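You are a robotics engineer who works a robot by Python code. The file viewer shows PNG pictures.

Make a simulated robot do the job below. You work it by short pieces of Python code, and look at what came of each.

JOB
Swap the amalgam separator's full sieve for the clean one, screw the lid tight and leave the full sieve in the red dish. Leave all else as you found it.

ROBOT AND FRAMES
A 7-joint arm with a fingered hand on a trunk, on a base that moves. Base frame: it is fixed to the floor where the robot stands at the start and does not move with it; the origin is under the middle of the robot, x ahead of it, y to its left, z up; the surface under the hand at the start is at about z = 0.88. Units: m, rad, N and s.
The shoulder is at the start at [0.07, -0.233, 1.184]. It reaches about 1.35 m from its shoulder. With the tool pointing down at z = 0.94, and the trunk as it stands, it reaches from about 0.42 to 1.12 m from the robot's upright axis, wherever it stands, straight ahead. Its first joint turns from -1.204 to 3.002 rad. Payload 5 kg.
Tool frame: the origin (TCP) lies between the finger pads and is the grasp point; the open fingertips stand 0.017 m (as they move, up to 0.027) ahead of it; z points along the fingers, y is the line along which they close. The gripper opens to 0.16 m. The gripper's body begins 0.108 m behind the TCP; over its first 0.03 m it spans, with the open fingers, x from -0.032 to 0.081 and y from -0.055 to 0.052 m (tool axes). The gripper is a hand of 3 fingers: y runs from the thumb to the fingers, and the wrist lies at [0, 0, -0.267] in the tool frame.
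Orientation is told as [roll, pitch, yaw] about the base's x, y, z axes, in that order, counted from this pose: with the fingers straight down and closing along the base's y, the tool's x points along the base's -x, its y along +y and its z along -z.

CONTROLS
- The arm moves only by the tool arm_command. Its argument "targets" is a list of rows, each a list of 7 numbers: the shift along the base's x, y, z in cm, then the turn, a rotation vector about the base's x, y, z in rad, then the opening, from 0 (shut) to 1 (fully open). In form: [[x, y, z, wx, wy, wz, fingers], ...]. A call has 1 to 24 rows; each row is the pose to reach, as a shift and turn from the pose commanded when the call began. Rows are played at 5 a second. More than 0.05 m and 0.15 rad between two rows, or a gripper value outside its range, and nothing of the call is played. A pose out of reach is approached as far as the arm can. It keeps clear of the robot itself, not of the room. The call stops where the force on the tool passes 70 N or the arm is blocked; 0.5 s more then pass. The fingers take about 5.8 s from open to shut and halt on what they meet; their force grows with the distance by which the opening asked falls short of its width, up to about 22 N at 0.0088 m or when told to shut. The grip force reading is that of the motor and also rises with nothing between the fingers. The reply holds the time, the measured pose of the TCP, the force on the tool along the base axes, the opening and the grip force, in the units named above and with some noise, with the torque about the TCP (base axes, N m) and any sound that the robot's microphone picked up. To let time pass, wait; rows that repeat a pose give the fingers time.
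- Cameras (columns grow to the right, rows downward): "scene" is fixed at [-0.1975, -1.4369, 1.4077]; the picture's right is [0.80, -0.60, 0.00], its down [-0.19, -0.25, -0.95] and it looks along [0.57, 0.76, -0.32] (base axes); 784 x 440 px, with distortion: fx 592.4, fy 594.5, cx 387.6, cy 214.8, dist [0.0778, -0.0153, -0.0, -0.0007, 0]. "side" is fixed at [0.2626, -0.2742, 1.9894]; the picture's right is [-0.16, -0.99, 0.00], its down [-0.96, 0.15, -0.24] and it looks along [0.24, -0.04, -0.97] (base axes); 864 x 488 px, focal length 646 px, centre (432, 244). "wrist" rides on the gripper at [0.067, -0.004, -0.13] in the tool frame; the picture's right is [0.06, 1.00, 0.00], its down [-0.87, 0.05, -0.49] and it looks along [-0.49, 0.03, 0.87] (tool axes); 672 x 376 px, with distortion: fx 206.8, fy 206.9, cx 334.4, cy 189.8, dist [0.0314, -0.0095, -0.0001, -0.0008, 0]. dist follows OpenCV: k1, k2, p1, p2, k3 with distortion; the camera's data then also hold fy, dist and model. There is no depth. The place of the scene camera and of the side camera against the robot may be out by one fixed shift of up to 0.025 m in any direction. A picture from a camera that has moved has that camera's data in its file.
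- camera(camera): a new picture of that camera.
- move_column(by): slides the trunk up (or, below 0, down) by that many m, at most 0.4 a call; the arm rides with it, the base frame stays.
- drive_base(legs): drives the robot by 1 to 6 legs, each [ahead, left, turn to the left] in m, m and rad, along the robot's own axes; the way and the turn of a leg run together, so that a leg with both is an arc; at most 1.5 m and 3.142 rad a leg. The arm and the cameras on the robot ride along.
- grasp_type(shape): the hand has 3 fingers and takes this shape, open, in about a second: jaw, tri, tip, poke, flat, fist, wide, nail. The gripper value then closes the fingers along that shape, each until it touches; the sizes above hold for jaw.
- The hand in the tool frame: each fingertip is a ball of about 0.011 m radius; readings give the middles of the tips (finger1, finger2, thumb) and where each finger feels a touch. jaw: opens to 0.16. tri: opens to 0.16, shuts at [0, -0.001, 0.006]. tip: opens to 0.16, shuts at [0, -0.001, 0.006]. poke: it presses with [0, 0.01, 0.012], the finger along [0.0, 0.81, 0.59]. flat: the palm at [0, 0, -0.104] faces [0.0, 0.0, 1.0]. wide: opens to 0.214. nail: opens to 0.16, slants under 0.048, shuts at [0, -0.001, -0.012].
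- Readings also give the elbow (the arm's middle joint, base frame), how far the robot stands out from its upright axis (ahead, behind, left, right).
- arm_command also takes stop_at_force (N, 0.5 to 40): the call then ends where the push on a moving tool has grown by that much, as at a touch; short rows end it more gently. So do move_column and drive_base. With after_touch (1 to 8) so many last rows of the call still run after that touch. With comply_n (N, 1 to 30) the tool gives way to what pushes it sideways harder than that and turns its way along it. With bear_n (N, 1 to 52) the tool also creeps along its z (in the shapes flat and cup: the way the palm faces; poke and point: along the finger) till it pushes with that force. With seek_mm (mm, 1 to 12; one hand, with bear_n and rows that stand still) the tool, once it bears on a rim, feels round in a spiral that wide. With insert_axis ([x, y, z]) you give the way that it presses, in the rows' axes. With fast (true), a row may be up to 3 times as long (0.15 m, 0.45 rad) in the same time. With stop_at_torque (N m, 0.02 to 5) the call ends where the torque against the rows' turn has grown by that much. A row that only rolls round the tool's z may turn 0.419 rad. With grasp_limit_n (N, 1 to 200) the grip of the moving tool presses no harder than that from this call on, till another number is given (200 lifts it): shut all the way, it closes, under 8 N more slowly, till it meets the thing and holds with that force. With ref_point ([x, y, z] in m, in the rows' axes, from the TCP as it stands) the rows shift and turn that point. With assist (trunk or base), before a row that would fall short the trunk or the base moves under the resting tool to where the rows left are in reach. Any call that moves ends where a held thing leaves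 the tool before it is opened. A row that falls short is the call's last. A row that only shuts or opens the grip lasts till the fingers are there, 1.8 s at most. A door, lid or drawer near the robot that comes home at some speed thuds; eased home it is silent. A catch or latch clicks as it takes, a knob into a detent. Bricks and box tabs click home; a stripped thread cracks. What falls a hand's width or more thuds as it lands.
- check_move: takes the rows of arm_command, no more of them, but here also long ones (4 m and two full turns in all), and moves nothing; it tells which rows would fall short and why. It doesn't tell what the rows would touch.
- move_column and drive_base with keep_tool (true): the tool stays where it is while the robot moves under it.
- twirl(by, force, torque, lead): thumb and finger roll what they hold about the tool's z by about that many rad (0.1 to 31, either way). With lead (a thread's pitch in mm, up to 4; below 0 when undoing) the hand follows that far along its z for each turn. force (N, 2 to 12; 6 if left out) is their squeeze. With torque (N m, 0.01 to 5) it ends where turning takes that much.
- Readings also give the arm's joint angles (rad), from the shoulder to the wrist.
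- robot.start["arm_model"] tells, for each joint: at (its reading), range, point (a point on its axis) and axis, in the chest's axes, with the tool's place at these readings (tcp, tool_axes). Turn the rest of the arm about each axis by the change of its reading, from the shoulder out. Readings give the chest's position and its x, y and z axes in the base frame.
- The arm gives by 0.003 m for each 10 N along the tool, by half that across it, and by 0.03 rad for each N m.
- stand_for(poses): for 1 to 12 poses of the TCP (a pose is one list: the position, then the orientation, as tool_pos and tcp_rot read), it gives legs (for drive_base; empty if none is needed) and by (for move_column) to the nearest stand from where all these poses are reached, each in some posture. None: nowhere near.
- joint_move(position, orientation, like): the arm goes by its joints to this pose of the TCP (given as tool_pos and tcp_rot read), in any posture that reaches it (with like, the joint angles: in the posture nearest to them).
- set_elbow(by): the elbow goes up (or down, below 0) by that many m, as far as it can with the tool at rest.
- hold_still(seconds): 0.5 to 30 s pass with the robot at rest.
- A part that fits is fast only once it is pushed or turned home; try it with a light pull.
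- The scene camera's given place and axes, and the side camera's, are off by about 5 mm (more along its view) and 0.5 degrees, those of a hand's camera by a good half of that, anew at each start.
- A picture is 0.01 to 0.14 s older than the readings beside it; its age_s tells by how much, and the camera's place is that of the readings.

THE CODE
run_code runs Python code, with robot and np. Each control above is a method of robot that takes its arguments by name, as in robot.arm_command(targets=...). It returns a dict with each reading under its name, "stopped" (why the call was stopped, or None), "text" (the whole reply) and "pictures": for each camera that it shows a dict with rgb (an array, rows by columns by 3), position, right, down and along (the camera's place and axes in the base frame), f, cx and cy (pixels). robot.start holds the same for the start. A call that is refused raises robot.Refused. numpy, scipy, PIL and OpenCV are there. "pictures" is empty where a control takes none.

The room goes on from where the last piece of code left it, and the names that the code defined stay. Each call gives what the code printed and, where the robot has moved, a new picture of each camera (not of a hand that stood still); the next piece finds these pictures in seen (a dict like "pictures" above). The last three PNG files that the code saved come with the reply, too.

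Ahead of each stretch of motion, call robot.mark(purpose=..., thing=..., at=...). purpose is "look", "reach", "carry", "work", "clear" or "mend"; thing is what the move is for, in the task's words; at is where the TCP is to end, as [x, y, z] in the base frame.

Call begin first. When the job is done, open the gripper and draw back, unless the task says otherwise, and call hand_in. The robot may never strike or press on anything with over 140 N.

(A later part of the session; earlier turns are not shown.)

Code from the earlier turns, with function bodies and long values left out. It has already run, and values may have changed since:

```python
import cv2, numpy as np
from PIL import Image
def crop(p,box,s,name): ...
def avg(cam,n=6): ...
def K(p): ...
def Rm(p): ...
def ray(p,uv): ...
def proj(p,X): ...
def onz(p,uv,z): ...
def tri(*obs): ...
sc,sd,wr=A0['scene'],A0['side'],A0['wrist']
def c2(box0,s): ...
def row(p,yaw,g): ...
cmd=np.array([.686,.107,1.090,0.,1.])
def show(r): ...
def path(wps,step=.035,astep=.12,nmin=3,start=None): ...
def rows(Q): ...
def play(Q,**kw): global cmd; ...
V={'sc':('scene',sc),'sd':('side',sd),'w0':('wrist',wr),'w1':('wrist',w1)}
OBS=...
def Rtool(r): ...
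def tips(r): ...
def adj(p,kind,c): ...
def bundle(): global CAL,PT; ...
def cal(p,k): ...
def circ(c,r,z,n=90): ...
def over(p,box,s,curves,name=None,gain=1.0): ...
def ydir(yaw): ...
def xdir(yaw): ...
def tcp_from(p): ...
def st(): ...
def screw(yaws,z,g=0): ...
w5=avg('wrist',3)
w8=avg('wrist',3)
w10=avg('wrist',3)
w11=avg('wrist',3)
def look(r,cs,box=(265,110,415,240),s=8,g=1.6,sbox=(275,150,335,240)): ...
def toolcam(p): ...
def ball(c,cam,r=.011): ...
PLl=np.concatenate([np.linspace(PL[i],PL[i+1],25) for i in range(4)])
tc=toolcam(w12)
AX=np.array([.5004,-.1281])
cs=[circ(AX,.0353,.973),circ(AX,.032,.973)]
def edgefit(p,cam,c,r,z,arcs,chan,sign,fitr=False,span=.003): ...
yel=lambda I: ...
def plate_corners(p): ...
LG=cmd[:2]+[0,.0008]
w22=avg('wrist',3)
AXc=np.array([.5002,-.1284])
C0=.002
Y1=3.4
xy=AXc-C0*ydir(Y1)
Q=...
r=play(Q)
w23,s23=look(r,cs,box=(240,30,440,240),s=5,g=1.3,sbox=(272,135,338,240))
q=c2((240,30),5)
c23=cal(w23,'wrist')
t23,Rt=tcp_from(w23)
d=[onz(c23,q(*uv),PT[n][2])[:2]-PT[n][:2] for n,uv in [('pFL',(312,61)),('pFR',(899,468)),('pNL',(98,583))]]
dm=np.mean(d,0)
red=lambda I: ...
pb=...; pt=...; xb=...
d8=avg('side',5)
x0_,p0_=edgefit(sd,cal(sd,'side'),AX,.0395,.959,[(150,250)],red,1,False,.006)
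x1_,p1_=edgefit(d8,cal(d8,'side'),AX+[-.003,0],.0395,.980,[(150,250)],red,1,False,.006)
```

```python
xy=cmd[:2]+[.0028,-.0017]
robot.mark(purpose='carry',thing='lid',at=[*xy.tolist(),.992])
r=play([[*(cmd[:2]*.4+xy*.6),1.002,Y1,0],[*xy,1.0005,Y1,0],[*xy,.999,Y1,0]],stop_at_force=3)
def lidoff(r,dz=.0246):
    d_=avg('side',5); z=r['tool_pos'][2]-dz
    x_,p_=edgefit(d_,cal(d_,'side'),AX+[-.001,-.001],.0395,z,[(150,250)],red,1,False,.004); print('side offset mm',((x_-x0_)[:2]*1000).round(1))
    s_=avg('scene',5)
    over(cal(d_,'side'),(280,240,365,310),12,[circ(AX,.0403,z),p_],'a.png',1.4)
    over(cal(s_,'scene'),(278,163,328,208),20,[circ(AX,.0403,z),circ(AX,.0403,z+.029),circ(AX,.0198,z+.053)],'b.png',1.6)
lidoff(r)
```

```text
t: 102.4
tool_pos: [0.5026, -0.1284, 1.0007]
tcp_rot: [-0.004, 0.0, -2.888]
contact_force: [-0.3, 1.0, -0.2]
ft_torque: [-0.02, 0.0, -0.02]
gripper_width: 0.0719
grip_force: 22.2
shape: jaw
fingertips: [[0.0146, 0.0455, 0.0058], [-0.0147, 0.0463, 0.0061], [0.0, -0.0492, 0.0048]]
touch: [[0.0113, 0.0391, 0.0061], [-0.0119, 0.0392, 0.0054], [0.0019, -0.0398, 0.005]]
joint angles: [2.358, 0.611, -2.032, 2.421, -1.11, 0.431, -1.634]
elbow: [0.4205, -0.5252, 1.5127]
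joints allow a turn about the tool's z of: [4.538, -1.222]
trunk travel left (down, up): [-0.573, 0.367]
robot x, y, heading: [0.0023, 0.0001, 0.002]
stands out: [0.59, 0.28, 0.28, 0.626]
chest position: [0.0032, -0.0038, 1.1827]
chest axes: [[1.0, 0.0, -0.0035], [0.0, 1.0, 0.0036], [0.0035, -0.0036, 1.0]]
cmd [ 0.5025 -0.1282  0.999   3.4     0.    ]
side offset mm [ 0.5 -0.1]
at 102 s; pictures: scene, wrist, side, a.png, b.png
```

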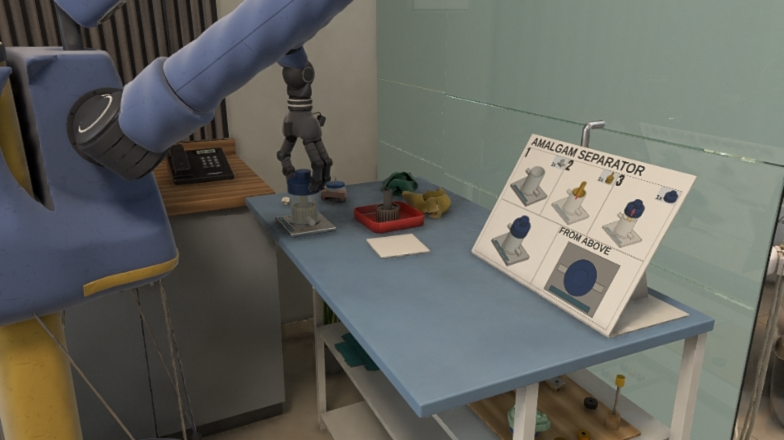

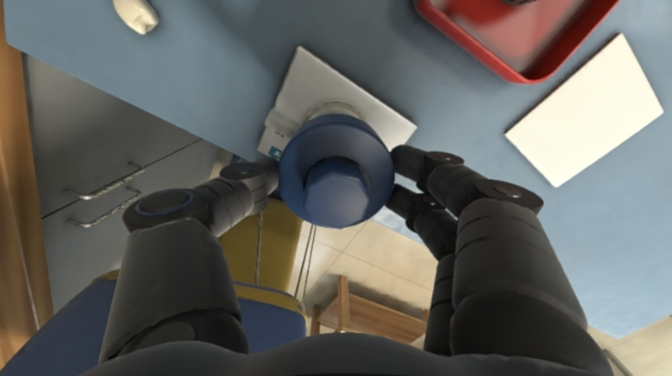

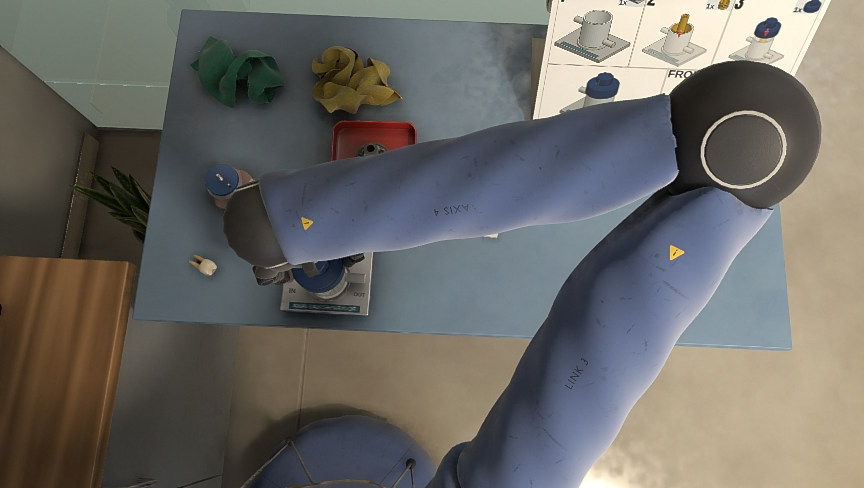

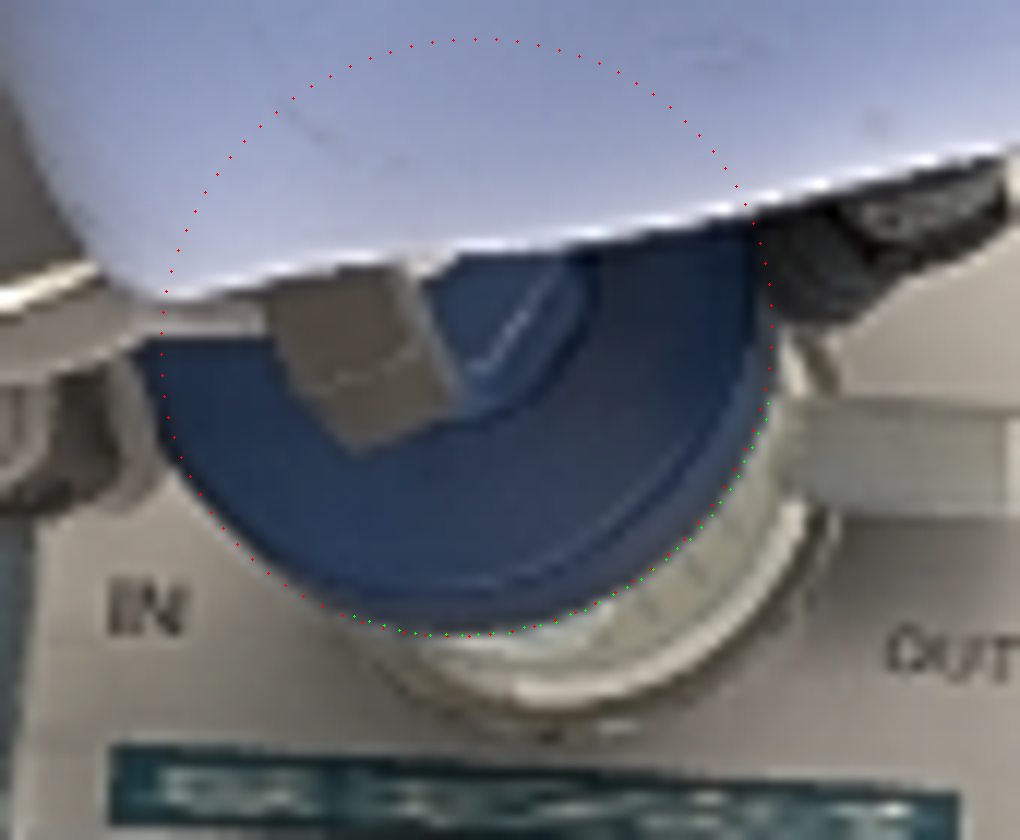

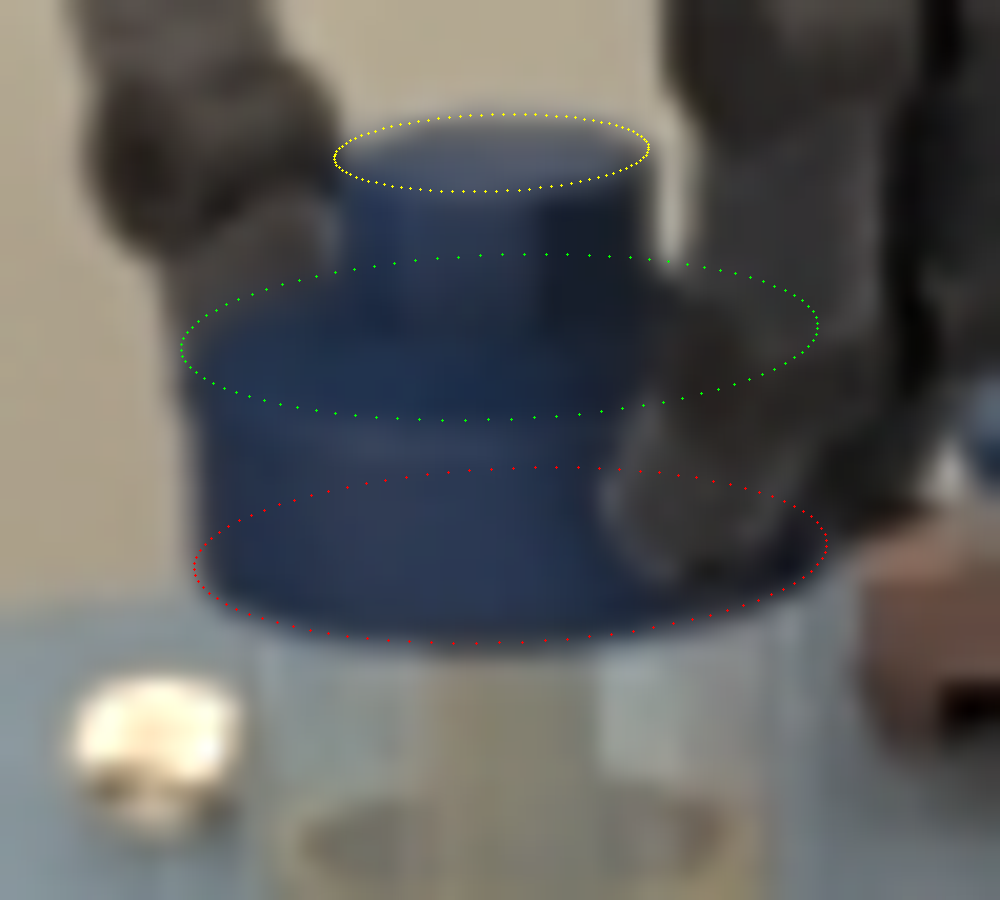

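```python
xy=cmd[:2]+[-.0003,0]
robot.mark(purpose='carry',thing='lid',at=[*xy.tolist(),.991])
r=play([[*xy,z,Y1,0] for z in np.arange(.9975,.985,-.0015)],stop_at_force=4)
lidoff(r); w24=avg('wrist',3)
```

```text
t: 104.4
tool_pos: [0.5021, -0.1281, 0.9915]
tcp_rot: [-0.001, 0.001, -2.887]
contact_force: [-1.0, 2.1, 0.8]
ft_torque: [-0.14, -0.03, -0.03]
gripper_width: 0.0719
grip_force: 21.7
shape: jaw
fingertips: [[0.0146, 0.0455, 0.0058], [-0.0147, 0.0463, 0.0061], [0.0, -0.0492, 0.0048]]
touch: [[0.0102, 0.0393, 0.0061], [-0.0117, 0.0393, 0.0059], [0.0008, -0.0402, 0.0052]]
joint angles: [2.34, 0.606, -2.035, 2.426, -1.11, 0.408, -1.627]
elbow: [0.4271, -0.5242, 1.5088]
joints allow a turn about the tool's z of: [4.538, -1.222]
trunk travel left (down, up): [-0.573, 0.367]
robot x, y, heading: [0.0023, 0.0001, 0.002]
stands out: [0.589, 0.28, 0.28, 0.623]
chest position: [0.003, -0.0034, 1.1827]
chest axes: [[1.0, 0.0001, -0.0033], [-0.0001, 1.0, 0.0033], [0.0033, -0.0033, 1.0]]
stopped in row 8: the force on the tool changed by as much as was asked; the commanded pose now lies on the row's line, as far along as the tool got
!! cmd must be re-synced
cmd [ 0.5021 -0.1281  0.9915  3.3962  0.    ]
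side offset mm [-0.3  0.1]
at 104 s; pictures: scene, wrist, side, a.png, b.png
```

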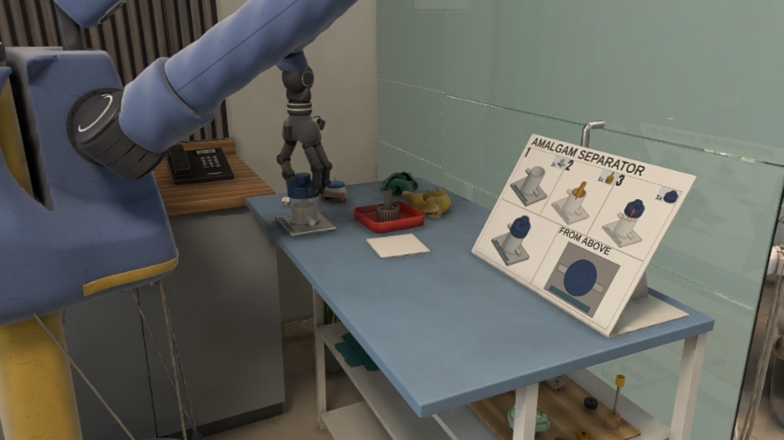

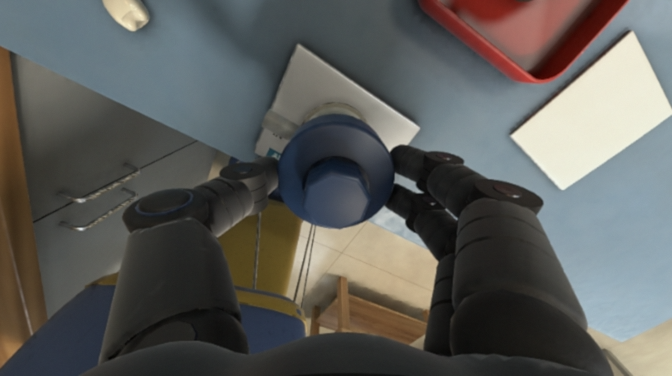

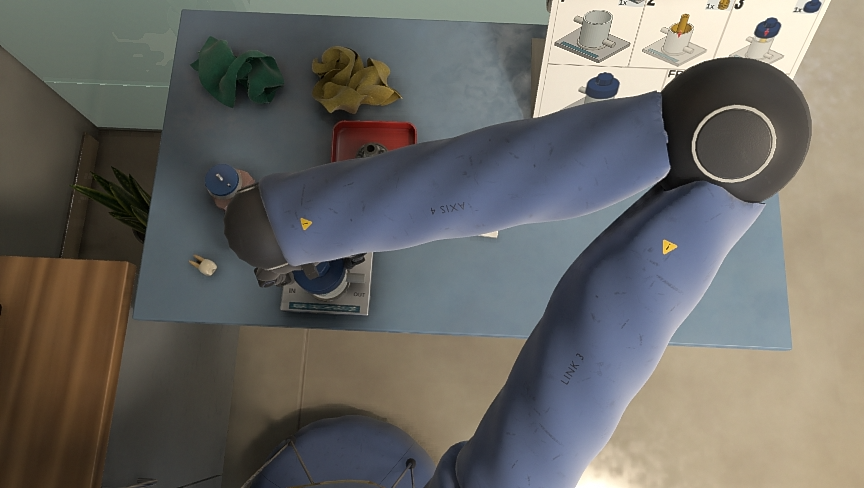

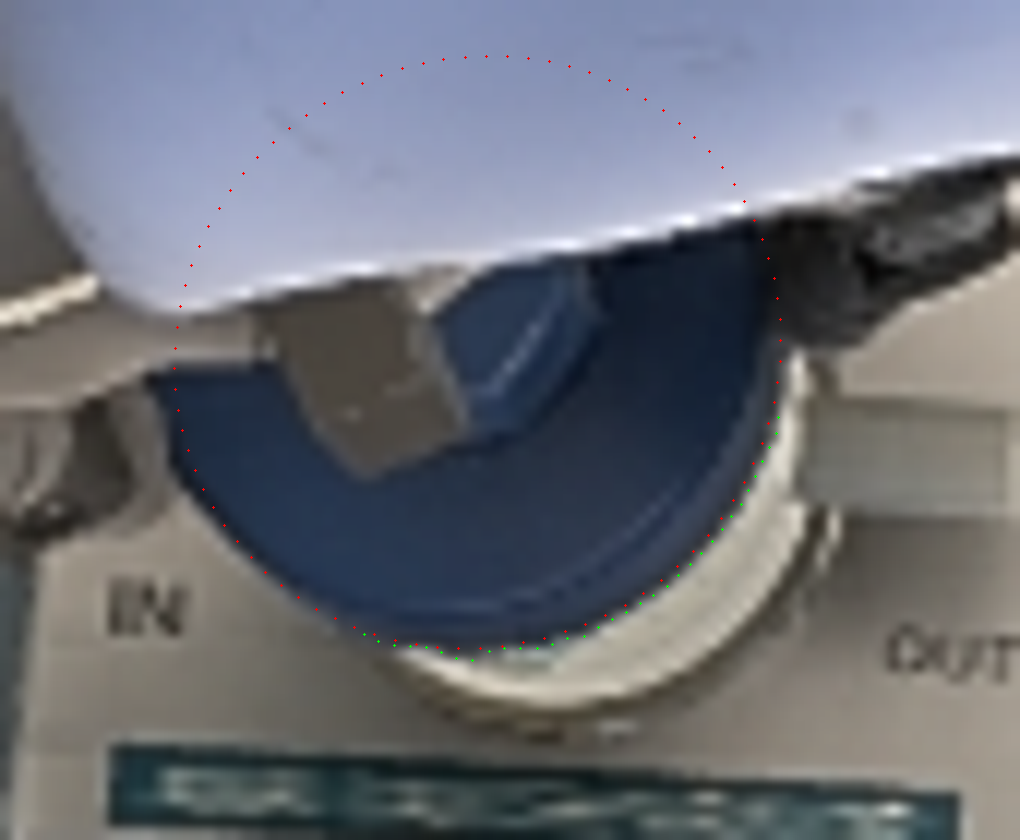

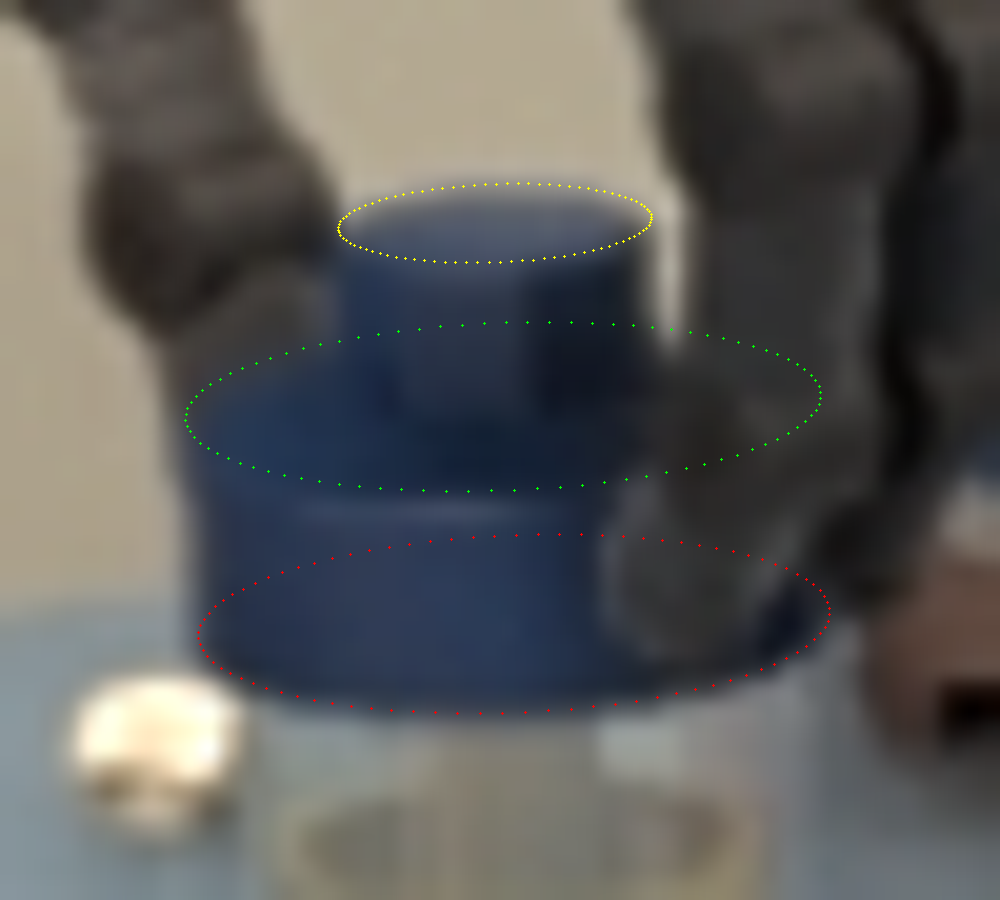

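```python
cmd[3]=3.4
CX,C0=-.001,.0002
AXc=cmd[:2]+CX*xdir(cmd[3])+C0*ydir(cmd[3])+[-.0001,.0003]; print(AXc)
def screw(yaws,z,g=0): return [[*(AXc-C0*ydir(y)-CX*xdir(y)),zz,y,g] for y,zz in zip(yaws,np.broadcast_to(z,np.shape(yaws)))]
ZS=cmd[2]
robot.mark(purpose='work',thing='lid',at=[*AXc.tolist(),.988])
ys=np.r_[3.37,np.linspace(3.3,1.6,13)]
r=play(screw(ys,ZS-.001-(3.4-ys)*.004/6.283),stop_at_torque=.35)
```

```text
[ 0.50108431 -0.1282489 ]
t: 107.6
tool_pos: [0.5004, -0.1293, 0.9901]
tcp_rot: [0.006, 0.0, 1.601]
contact_force: [-0.4, -3.8, 3.7]
ft_torque: [-0.02, -0.02, 0.01]
gripper_width: 0.0718
grip_force: 21.7
shape: jaw
fingertips: [[0.0146, 0.0455, 0.0058], [-0.0147, 0.0463, 0.0061], [0.0, -0.0492, 0.0048]]
touch: [[0.0112, 0.0386, 0.0065], [-0.0118, 0.0386, 0.0054], [0.0008, -0.0404, 0.0052]]
joint angles: [2.316, 0.616, -2.007, 2.426, -1.136, 0.408, 0.166]
elbow: [0.4307, -0.5307, 1.496]
joints allow a turn about the tool's z of: [2.793, -3.142]
trunk travel left (down, up): [-0.573, 0.367]
robot x, y, heading: [0.0023, 0.0001, 0.002]
stands out: [0.592, 0.28, 0.28, 0.628]
chest position: [0.0034, -0.0054, 1.1848]
chest axes: [[1.0, 0.0, -0.0033], [0.0, 1.0, 0.0039], [0.0033, -0.0039, 1.0]]
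cmd [ 0.5013 -0.1292  0.9894  1.6     0.    ]
at 108 s; pictures: scene, wrist, side
```

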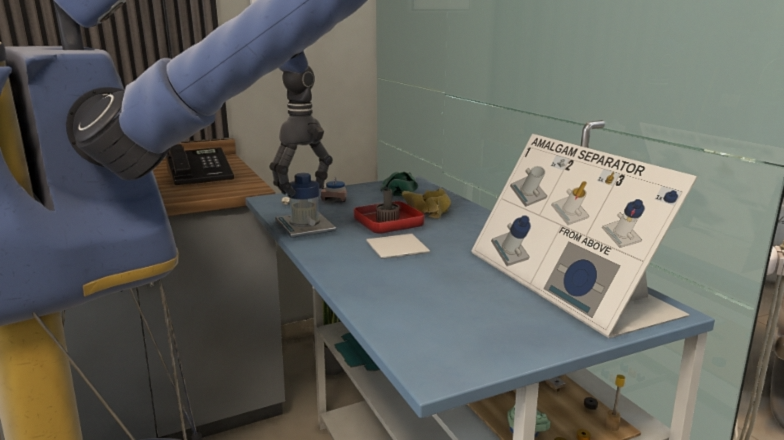

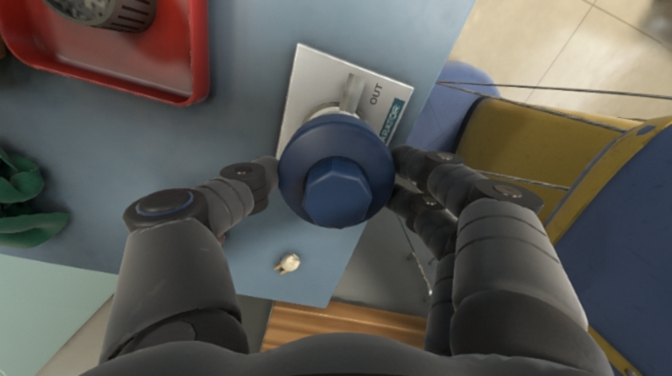

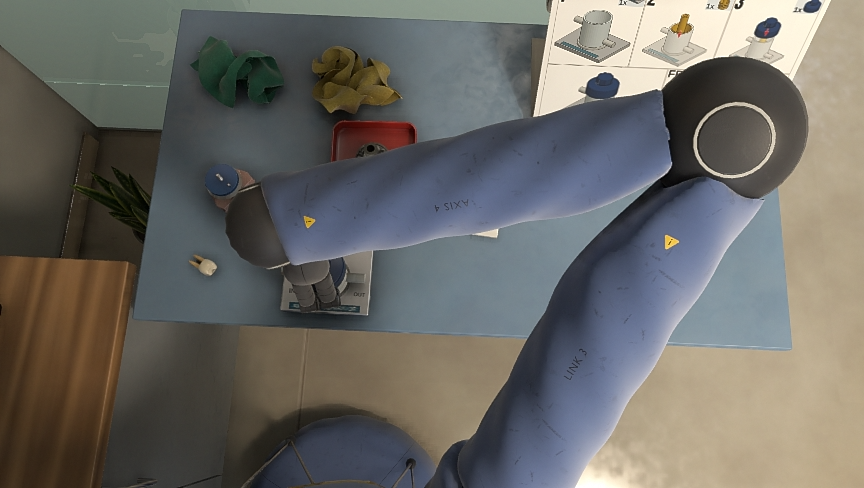

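```python
AXc=AXc+[-.0003,-.0004]
robot.mark(purpose='work',thing='lid',at=[*AXc.tolist(),.988])
ys=np.linspace(1.6,-1.0,19)[1:]
r=play(screw(ys,ZS-.001-(3.4-ys)*.004/6.283),stop_at_torque=.35)
```

```text
t: 111.5
tool_pos: [0.4983, -0.1267, 0.9888]
tcp_rot: [0.004, 0.004, -0.997]
contact_force: [-2.3, 2.6, 5.9]
ft_torque: [0.0, 0.0, 0.07]
gripper_width: 0.0718
grip_force: 22.0
shape: jaw
fingertips: [[0.0146, 0.0455, 0.0058], [-0.0147, 0.0463, 0.0061], [0.0, -0.0492, 0.0048]]
touch: [[0.0101, 0.0389, 0.0071], [-0.012, 0.0389, 0.0062], [0.0014, -0.0396, 0.0055]]
joint angles: [2.29, 0.627, -1.974, 2.431, -1.159, 0.4, 2.772]
elbow: [0.4377, -0.5324, 1.4854]
joints allow a turn about the tool's z of: [0.175, -5.76]
trunk travel left (down, up): [-0.573, 0.367]
robot x, y, heading: [0.0023, 0.0001, 0.002]
stands out: [0.586, 0.28, 0.28, 0.631]
chest position: [0.0035, -0.0044, 1.1823]
chest axes: [[1.0, 0.0, -0.003], [0.0, 1.0, 0.0033], [0.003, -0.0033, 1.0]]
cmd [ 0.5001 -0.1279  0.9877 -1.      0.    ]
at 111 s; pictures: scene, wrist, side
```

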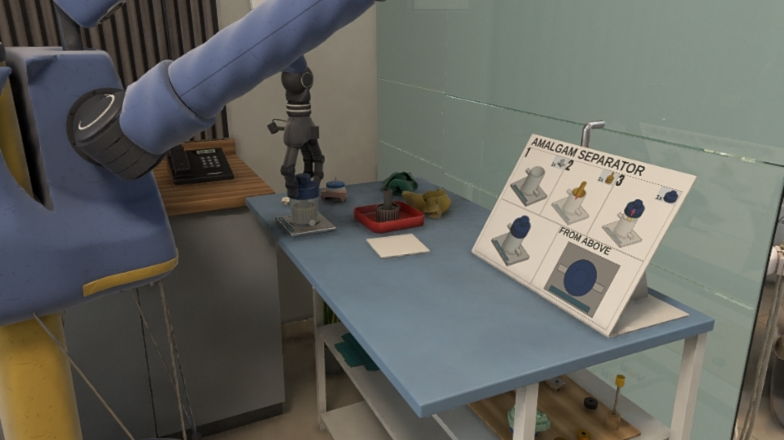

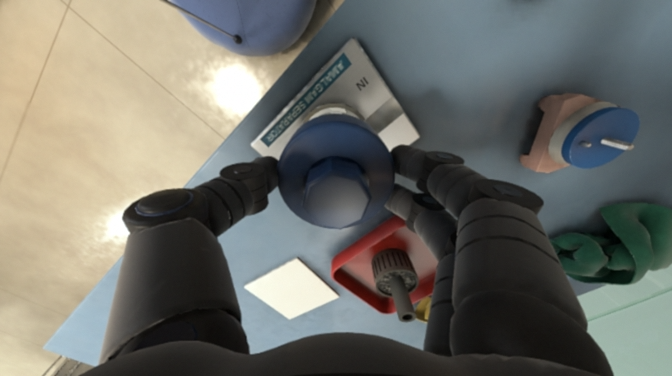

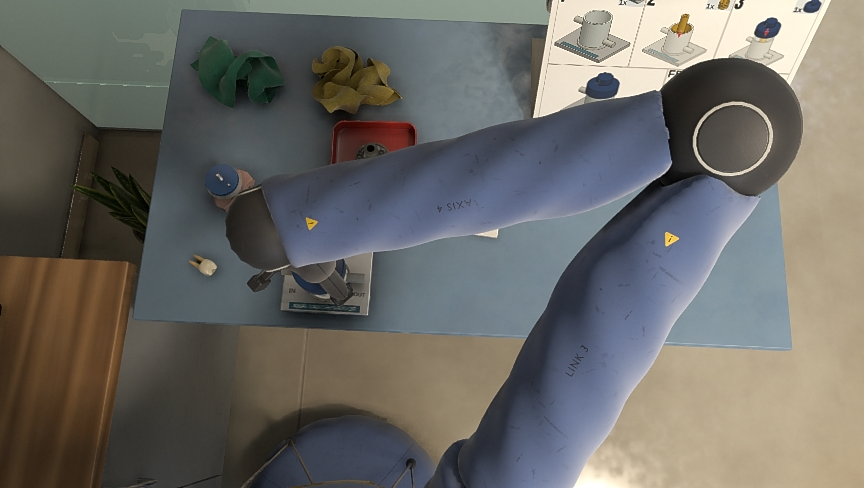

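```python
def regrip(p,y1):
    robot.mark(purpose='reach',thing='lid',at=[*AXc.tolist(),float(p[2])])
    y0=cmd[3]; n=int(np.ceil(abs(y1-y0)/.39+1.6)); w=np.ones(n); w[[0,-1]]=.4; w[[1,-2]]=.8
    ys=y0+(y1-y0)*np.cumsum(w)/w.sum()
    return play([[*p,y0,0],[*p,y0,.61]]+[[*p,y,.61] for y in ys]+screw([y1],p[2],.57)+screw([y1],p[2],0))
AXc=np.array([.5005,-.1285]); CX,C0=0,.0014
r=regrip(np.array([.4996,-.1276,.9885]),4.55)
```

```text
t: 118.3
tool_pos: [0.4992, -0.127, 0.989]
tcp_rot: [-0.004, 0.0, -1.735]
contact_force: [-0.6, 1.0, 0.2]
ft_torque: [-0.01, -0.06, -0.05]
gripper_width: 0.0721
grip_force: 21.9
shape: jaw
fingertips: [[0.0144, 0.0469, 0.006], [-0.0152, 0.0476, 0.0057], [-0.0006, -0.0469, 0.0053]]
touch: [[0.0127, 0.0402, 0.0061], [-0.0116, 0.0416, 0.0064], [-0.0011, -0.0373, 0.0054]]
joint angles: [2.344, 0.602, -2.042, 2.431, -1.101, 0.41, -2.773]
elbow: [0.4254, -0.5223, 1.509]
joints allow a turn about the tool's z of: [5.76, -0.175]
trunk travel left (down, up): [-0.573, 0.367]
robot x, y, heading: [0.0023, 0.0001, 0.002]
stands out: [0.588, 0.28, 0.28, 0.622]
chest position: [0.0053, -0.0037, 1.1826]
chest axes: [[1.0, 0.0, -0.0036], [0.0, 1.0, 0.0035], [0.0036, -0.0035, 1.0]]
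cmd [ 0.4991 -0.1283  0.9885  4.55    0.    ]
at 118 s; pictures: scene, wrist, side
```

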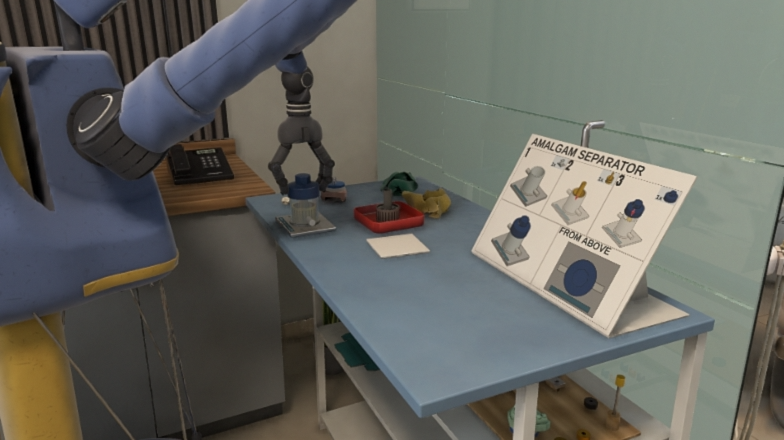

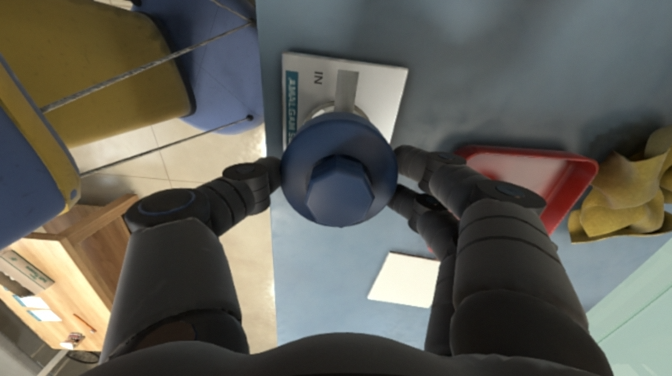

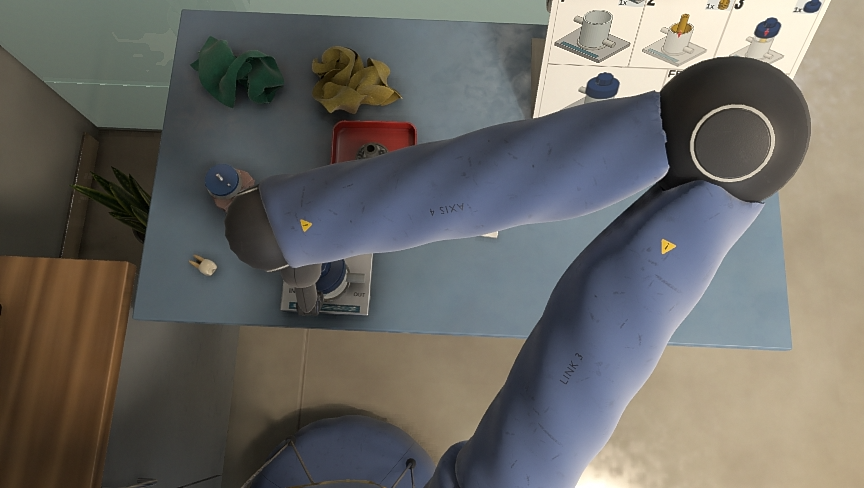

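```python
robot.mark(purpose='work',thing='lid',at=[*AXc.tolist(),.985])
ZS=cmd[2]; ys=np.linspace(4.55,-1.0,40)[1:]
zz=ZS-.0003-(4.55-ys)*.004/6.283
r=play(screw(ys[:20],zz[:20]),stop_at_torque=.35)
if r['stopped'] is None and np.linalg.norm(r['contact_force'])<12:
    AXc=AXc+np.array(r['contact_force'][:2])*.00008
    r=play(screw(ys[20:],zz[20:]),stop_at_torque=.35)
```

```text
t: 122.7
tool_pos: [0.5015, -0.1277, 0.988]
tcp_rot: [0.0, -0.005, 1.698]
contact_force: [-3.5, -0.9, 4.4]
ft_torque: [-0.01, -0.04, 0.03]
gripper_width: 0.072
grip_force: 21.7
shape: jaw
fingertips: [[0.0144, 0.0469, 0.006], [-0.0152, 0.0476, 0.0057], [0.0004, -0.0476, 0.0038]]
touch: [[0.0127, 0.0402, 0.0063], [-0.0125, 0.0411, 0.0052], [-0.0012, -0.0378, 0.0038]]
joint angles: [2.307, 0.616, -2.004, 2.426, -1.138, 0.398, 0.068]
elbow: [0.4363, -0.5269, 1.4924]
joints allow a turn about the tool's z of: [2.793, -2.967]
trunk travel left (down, up): [-0.573, 0.367]
robot x, y, heading: [0.0023, 0.0001, 0.002]
stands out: [0.593, 0.28, 0.28, 0.628]
chest position: [0.0025, -0.0048, 1.1824]
chest axes: [[1.0, 0.0, -0.003], [0.0001, 1.0, 0.0036], [0.003, -0.0036, 1.0]]
cmd [ 0.5019 -0.1283  0.9864  1.7038  0.    ]
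t: 126.8
tool_pos: [0.4983, -0.1277, 0.9849]
tcp_rot: [-0.001, 0.004, -1.006]
contact_force: [0.6, 0.9, 4.9]
ft_torque: [0.02, 0.0, 0.04]
gripper_width: 0.072
grip_force: 21.8
shape: jaw
fingertips: [[0.0144, 0.0469, 0.006], [-0.0152, 0.0476, 0.0057], [0.0004, -0.0476, 0.0038]]
touch: [[0.0116, 0.0407, 0.0062], [-0.0118, 0.0411, 0.006], [-0.0009, -0.0388, 0.0042]]
joint angles: [2.285, 0.627, -1.977, 2.433, -1.162, 0.396, 2.777]
elbow: [0.4407, -0.5353, 1.4815]
joints allow a turn about the tool's z of: [0.175, -5.76]
trunk travel left (down, up): [-0.573, 0.367]
robot x, y, heading: [0.0023, 0.0001, 0.002]
stands out: [0.587, 0.28, 0.28, 0.631]
chest position: [0.0046, -0.0043, 1.1824]
chest axes: [[1.0, -0.0001, -0.0035], [0.0001, 1.0, 0.0032], [0.0035, -0.0032, 1.0]]
cmd [ 0.499  -0.1293  0.9847 -1.      0.    ]
at 127 s; pictures: scene, wrist, side
```

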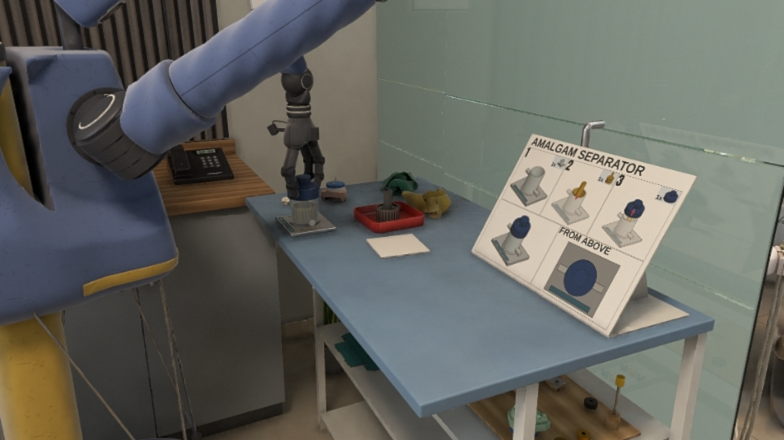

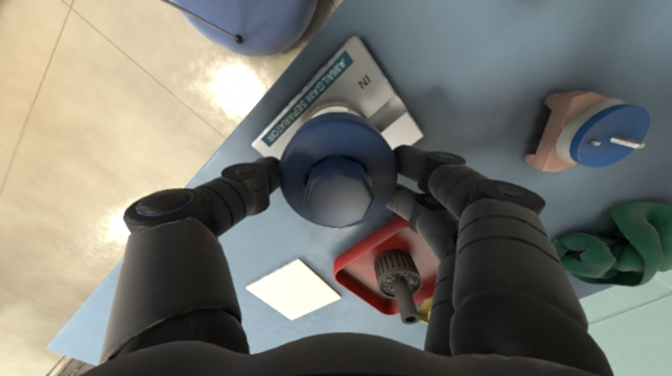

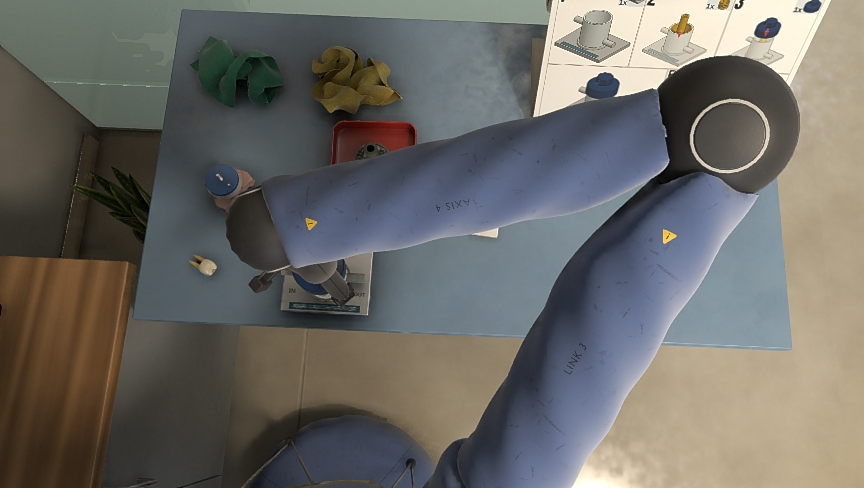

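```python
r=regrip(np.r_[cmd[:2],.9853],3.1)
assert r['stopped'] is None and r['grip_force']>18 and np.linalg.norm(r['contact_force'])<9
w25=avg('wrist',3)
robot.mark(purpose='work',thing='lid',at=[*AXc.tolist(),.9835])
ZS=cmd[2]; ys=3.1-np.cumsum([.14]*9+[.11]*15)
zf=lambda ys:ZS-.0002-(3.1-np.array(ys))*.004/6.283
r=play(screw(ys,zf(ys)),stop_at_torque=.3)
w26=avg('wrist',3)
```

```text
t: 132.4
tool_pos: [0.5012, -0.1261, 0.9832]
tcp_rot: [-0.008, -0.002, 3.096]
contact_force: [0.7, -0.1, 0.3]
ft_torque: [-0.02, -0.01, -0.02]
gripper_width: 0.0727
grip_force: 22.0
shape: jaw
fingertips: [[0.0144, 0.0469, 0.006], [-0.0152, 0.0476, 0.0057], [0.0004, -0.0464, 0.0054]]
touch: [[0.0135, 0.0402, 0.0058], [-0.0146, 0.0402, 0.0052], [-0.0007, -0.0383, 0.0044]]
joint angles: [2.316, 0.609, -2.023, 2.431, -1.115, 0.393, -1.321]
elbow: [0.4373, -0.5264, 1.4968]
joints allow a turn about the tool's z of: [4.189, -1.571]
trunk travel left (down, up): [-0.573, 0.367]
robot x, y, heading: [0.0023, 0.0001, 0.002]
stands out: [0.59, 0.28, 0.28, 0.625]
chest position: [0.0047, -0.0046, 1.1821]
chest axes: [[1.0, 0.0, -0.0036], [0.0, 1.0, 0.0035], [0.0036, -0.0035, 1.0]]
cmd [ 0.5003 -0.1272  0.9853  3.1     0.    ]
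t: 137.8
tool_pos: [0.4998, -0.1307, 0.984]
tcp_rot: [-0.005, -0.001, 0.455]
contact_force: [2.0, -0.7, 0.7]
ft_torque: [-0.03, -0.05, 0.16]
gripper_width: 0.0721
grip_force: 21.5
shape: jaw
fingertips: [[0.0144, 0.0469, 0.006], [-0.0152, 0.0476, 0.0057], [0.0004, -0.0464, 0.0054]]
touch: [[0.0126, 0.0382, 0.0057], [-0.0145, 0.0399, 0.0057], [-0.0013, -0.0397, 0.0038]]
joint angles: [2.288, 0.618, -1.988, 2.433, -1.157, 0.386, 1.321]
elbow: [0.4404, -0.5297, 1.487]
joints allow a turn about the tool's z of: [1.571, -4.189]
trunk travel left (down, up): [-0.573, 0.367]
robot x, y, heading: [0.0023, 0.0001, 0.002]
stands out: [0.555, 0.28, 0.28, 0.628]
chest position: [0.0049, -0.0047, 1.1823]
chest axes: [[1.0, 0.0, -0.0038], [0.0, 1.0, 0.0036], [0.0038, -0.0036, 1.0]]
stopped in row 23: the torque grew by the amount asked; the commanded pose is now the measured one
!! cmd must be re-synced
cmd [ 0.4998 -0.1307  0.984   0.455   0.    ]
at 138 s; pictures: scene, wrist, side
```

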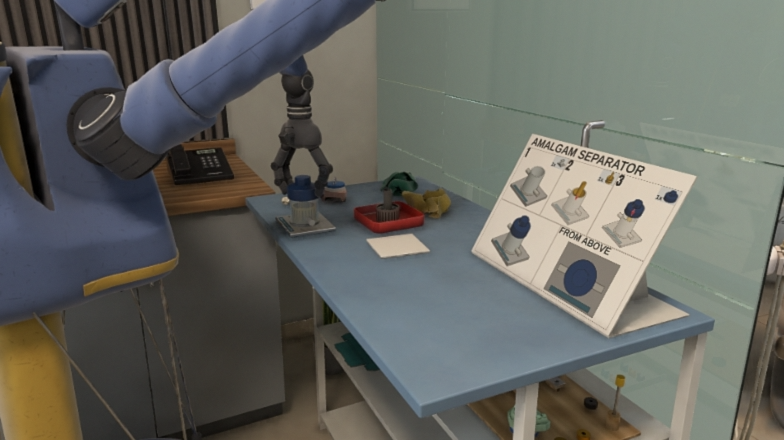

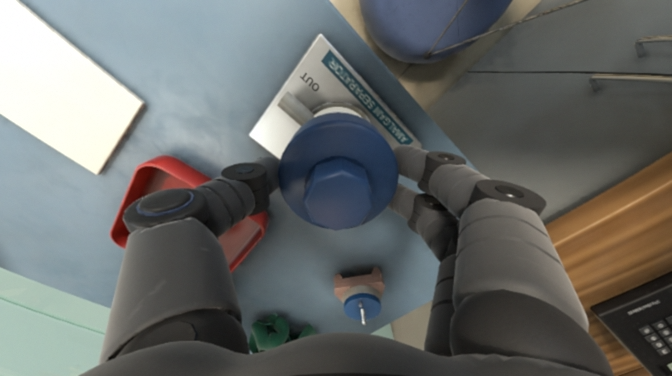

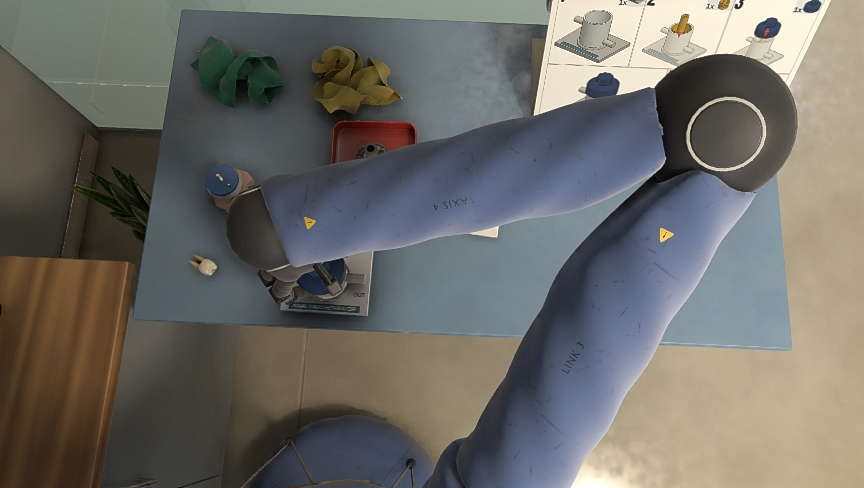

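```python
robot.mark(purpose='work',thing='lid',at=cmd[:3].tolist())
y0=cmd[3]
r=play([[*cmd[:3],y0-.02*i,0] for i in range(1,21)],stop_at_torque=.45)
w27=avg('wrist',3)
Image.fromarray(np.hstack([over(w_,(270,105,405,240),4.5,[],None,1.8) for w_ in (w25,w26,w27)])).save('a.png')
s27=avg('scene',6)
cl=[circ(AX,.0395,.959),circ(AX,.0395,.988),circ(AX,.0195,1.012)]
Image.fromarray(np.hstack([over(cal(s_,'scene'),(278,168,328,213),16,cl,None,1.6) for s_ in (sc,s27)])).save('b.png')
```

```text
t: 138.8
tool_pos: [0.5, -0.131, 0.9841]
tcp_rot: [-0.003, 0.001, 0.439]
contact_force: [1.7, 1.0, 0.4]
ft_torque: [-0.03, -0.02, 0.2]
gripper_width: 0.0721
grip_force: 22.5
shape: jaw
fingertips: [[0.0144, 0.0469, 0.006], [-0.0152, 0.0476, 0.0057], [0.0004, -0.0464, 0.0054]]
touch: [[0.0128, 0.0397, 0.0057], [-0.0141, 0.0397, 0.0054], [-0.001, -0.0389, 0.004]]
joint angles: [2.285, 0.62, -1.986, 2.431, -1.159, 0.387, 1.33]
elbow: [0.4414, -0.5324, 1.4863]
joints allow a turn about the tool's z of: [1.571, -4.189]
trunk travel left (down, up): [-0.573, 0.367]
robot x, y, heading: [0.0023, 0.0001, 0.002]
stands out: [0.556, 0.28, 0.28, 0.629]
chest position: [0.0046, -0.0045, 1.1823]
chest axes: [[1.0, 0.0, -0.0035], [0.0, 1.0, 0.0034], [0.0035, -0.0034, 1.0]]
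stopped in row 4: the torque grew by the amount asked; the commanded pose is now the measured one
!! cmd must be re-synced
cmd [ 0.5    -0.131   0.9841  0.439   0.    ]
at 139 s; pictures: scene, wrist, side, a.png, b.png
```

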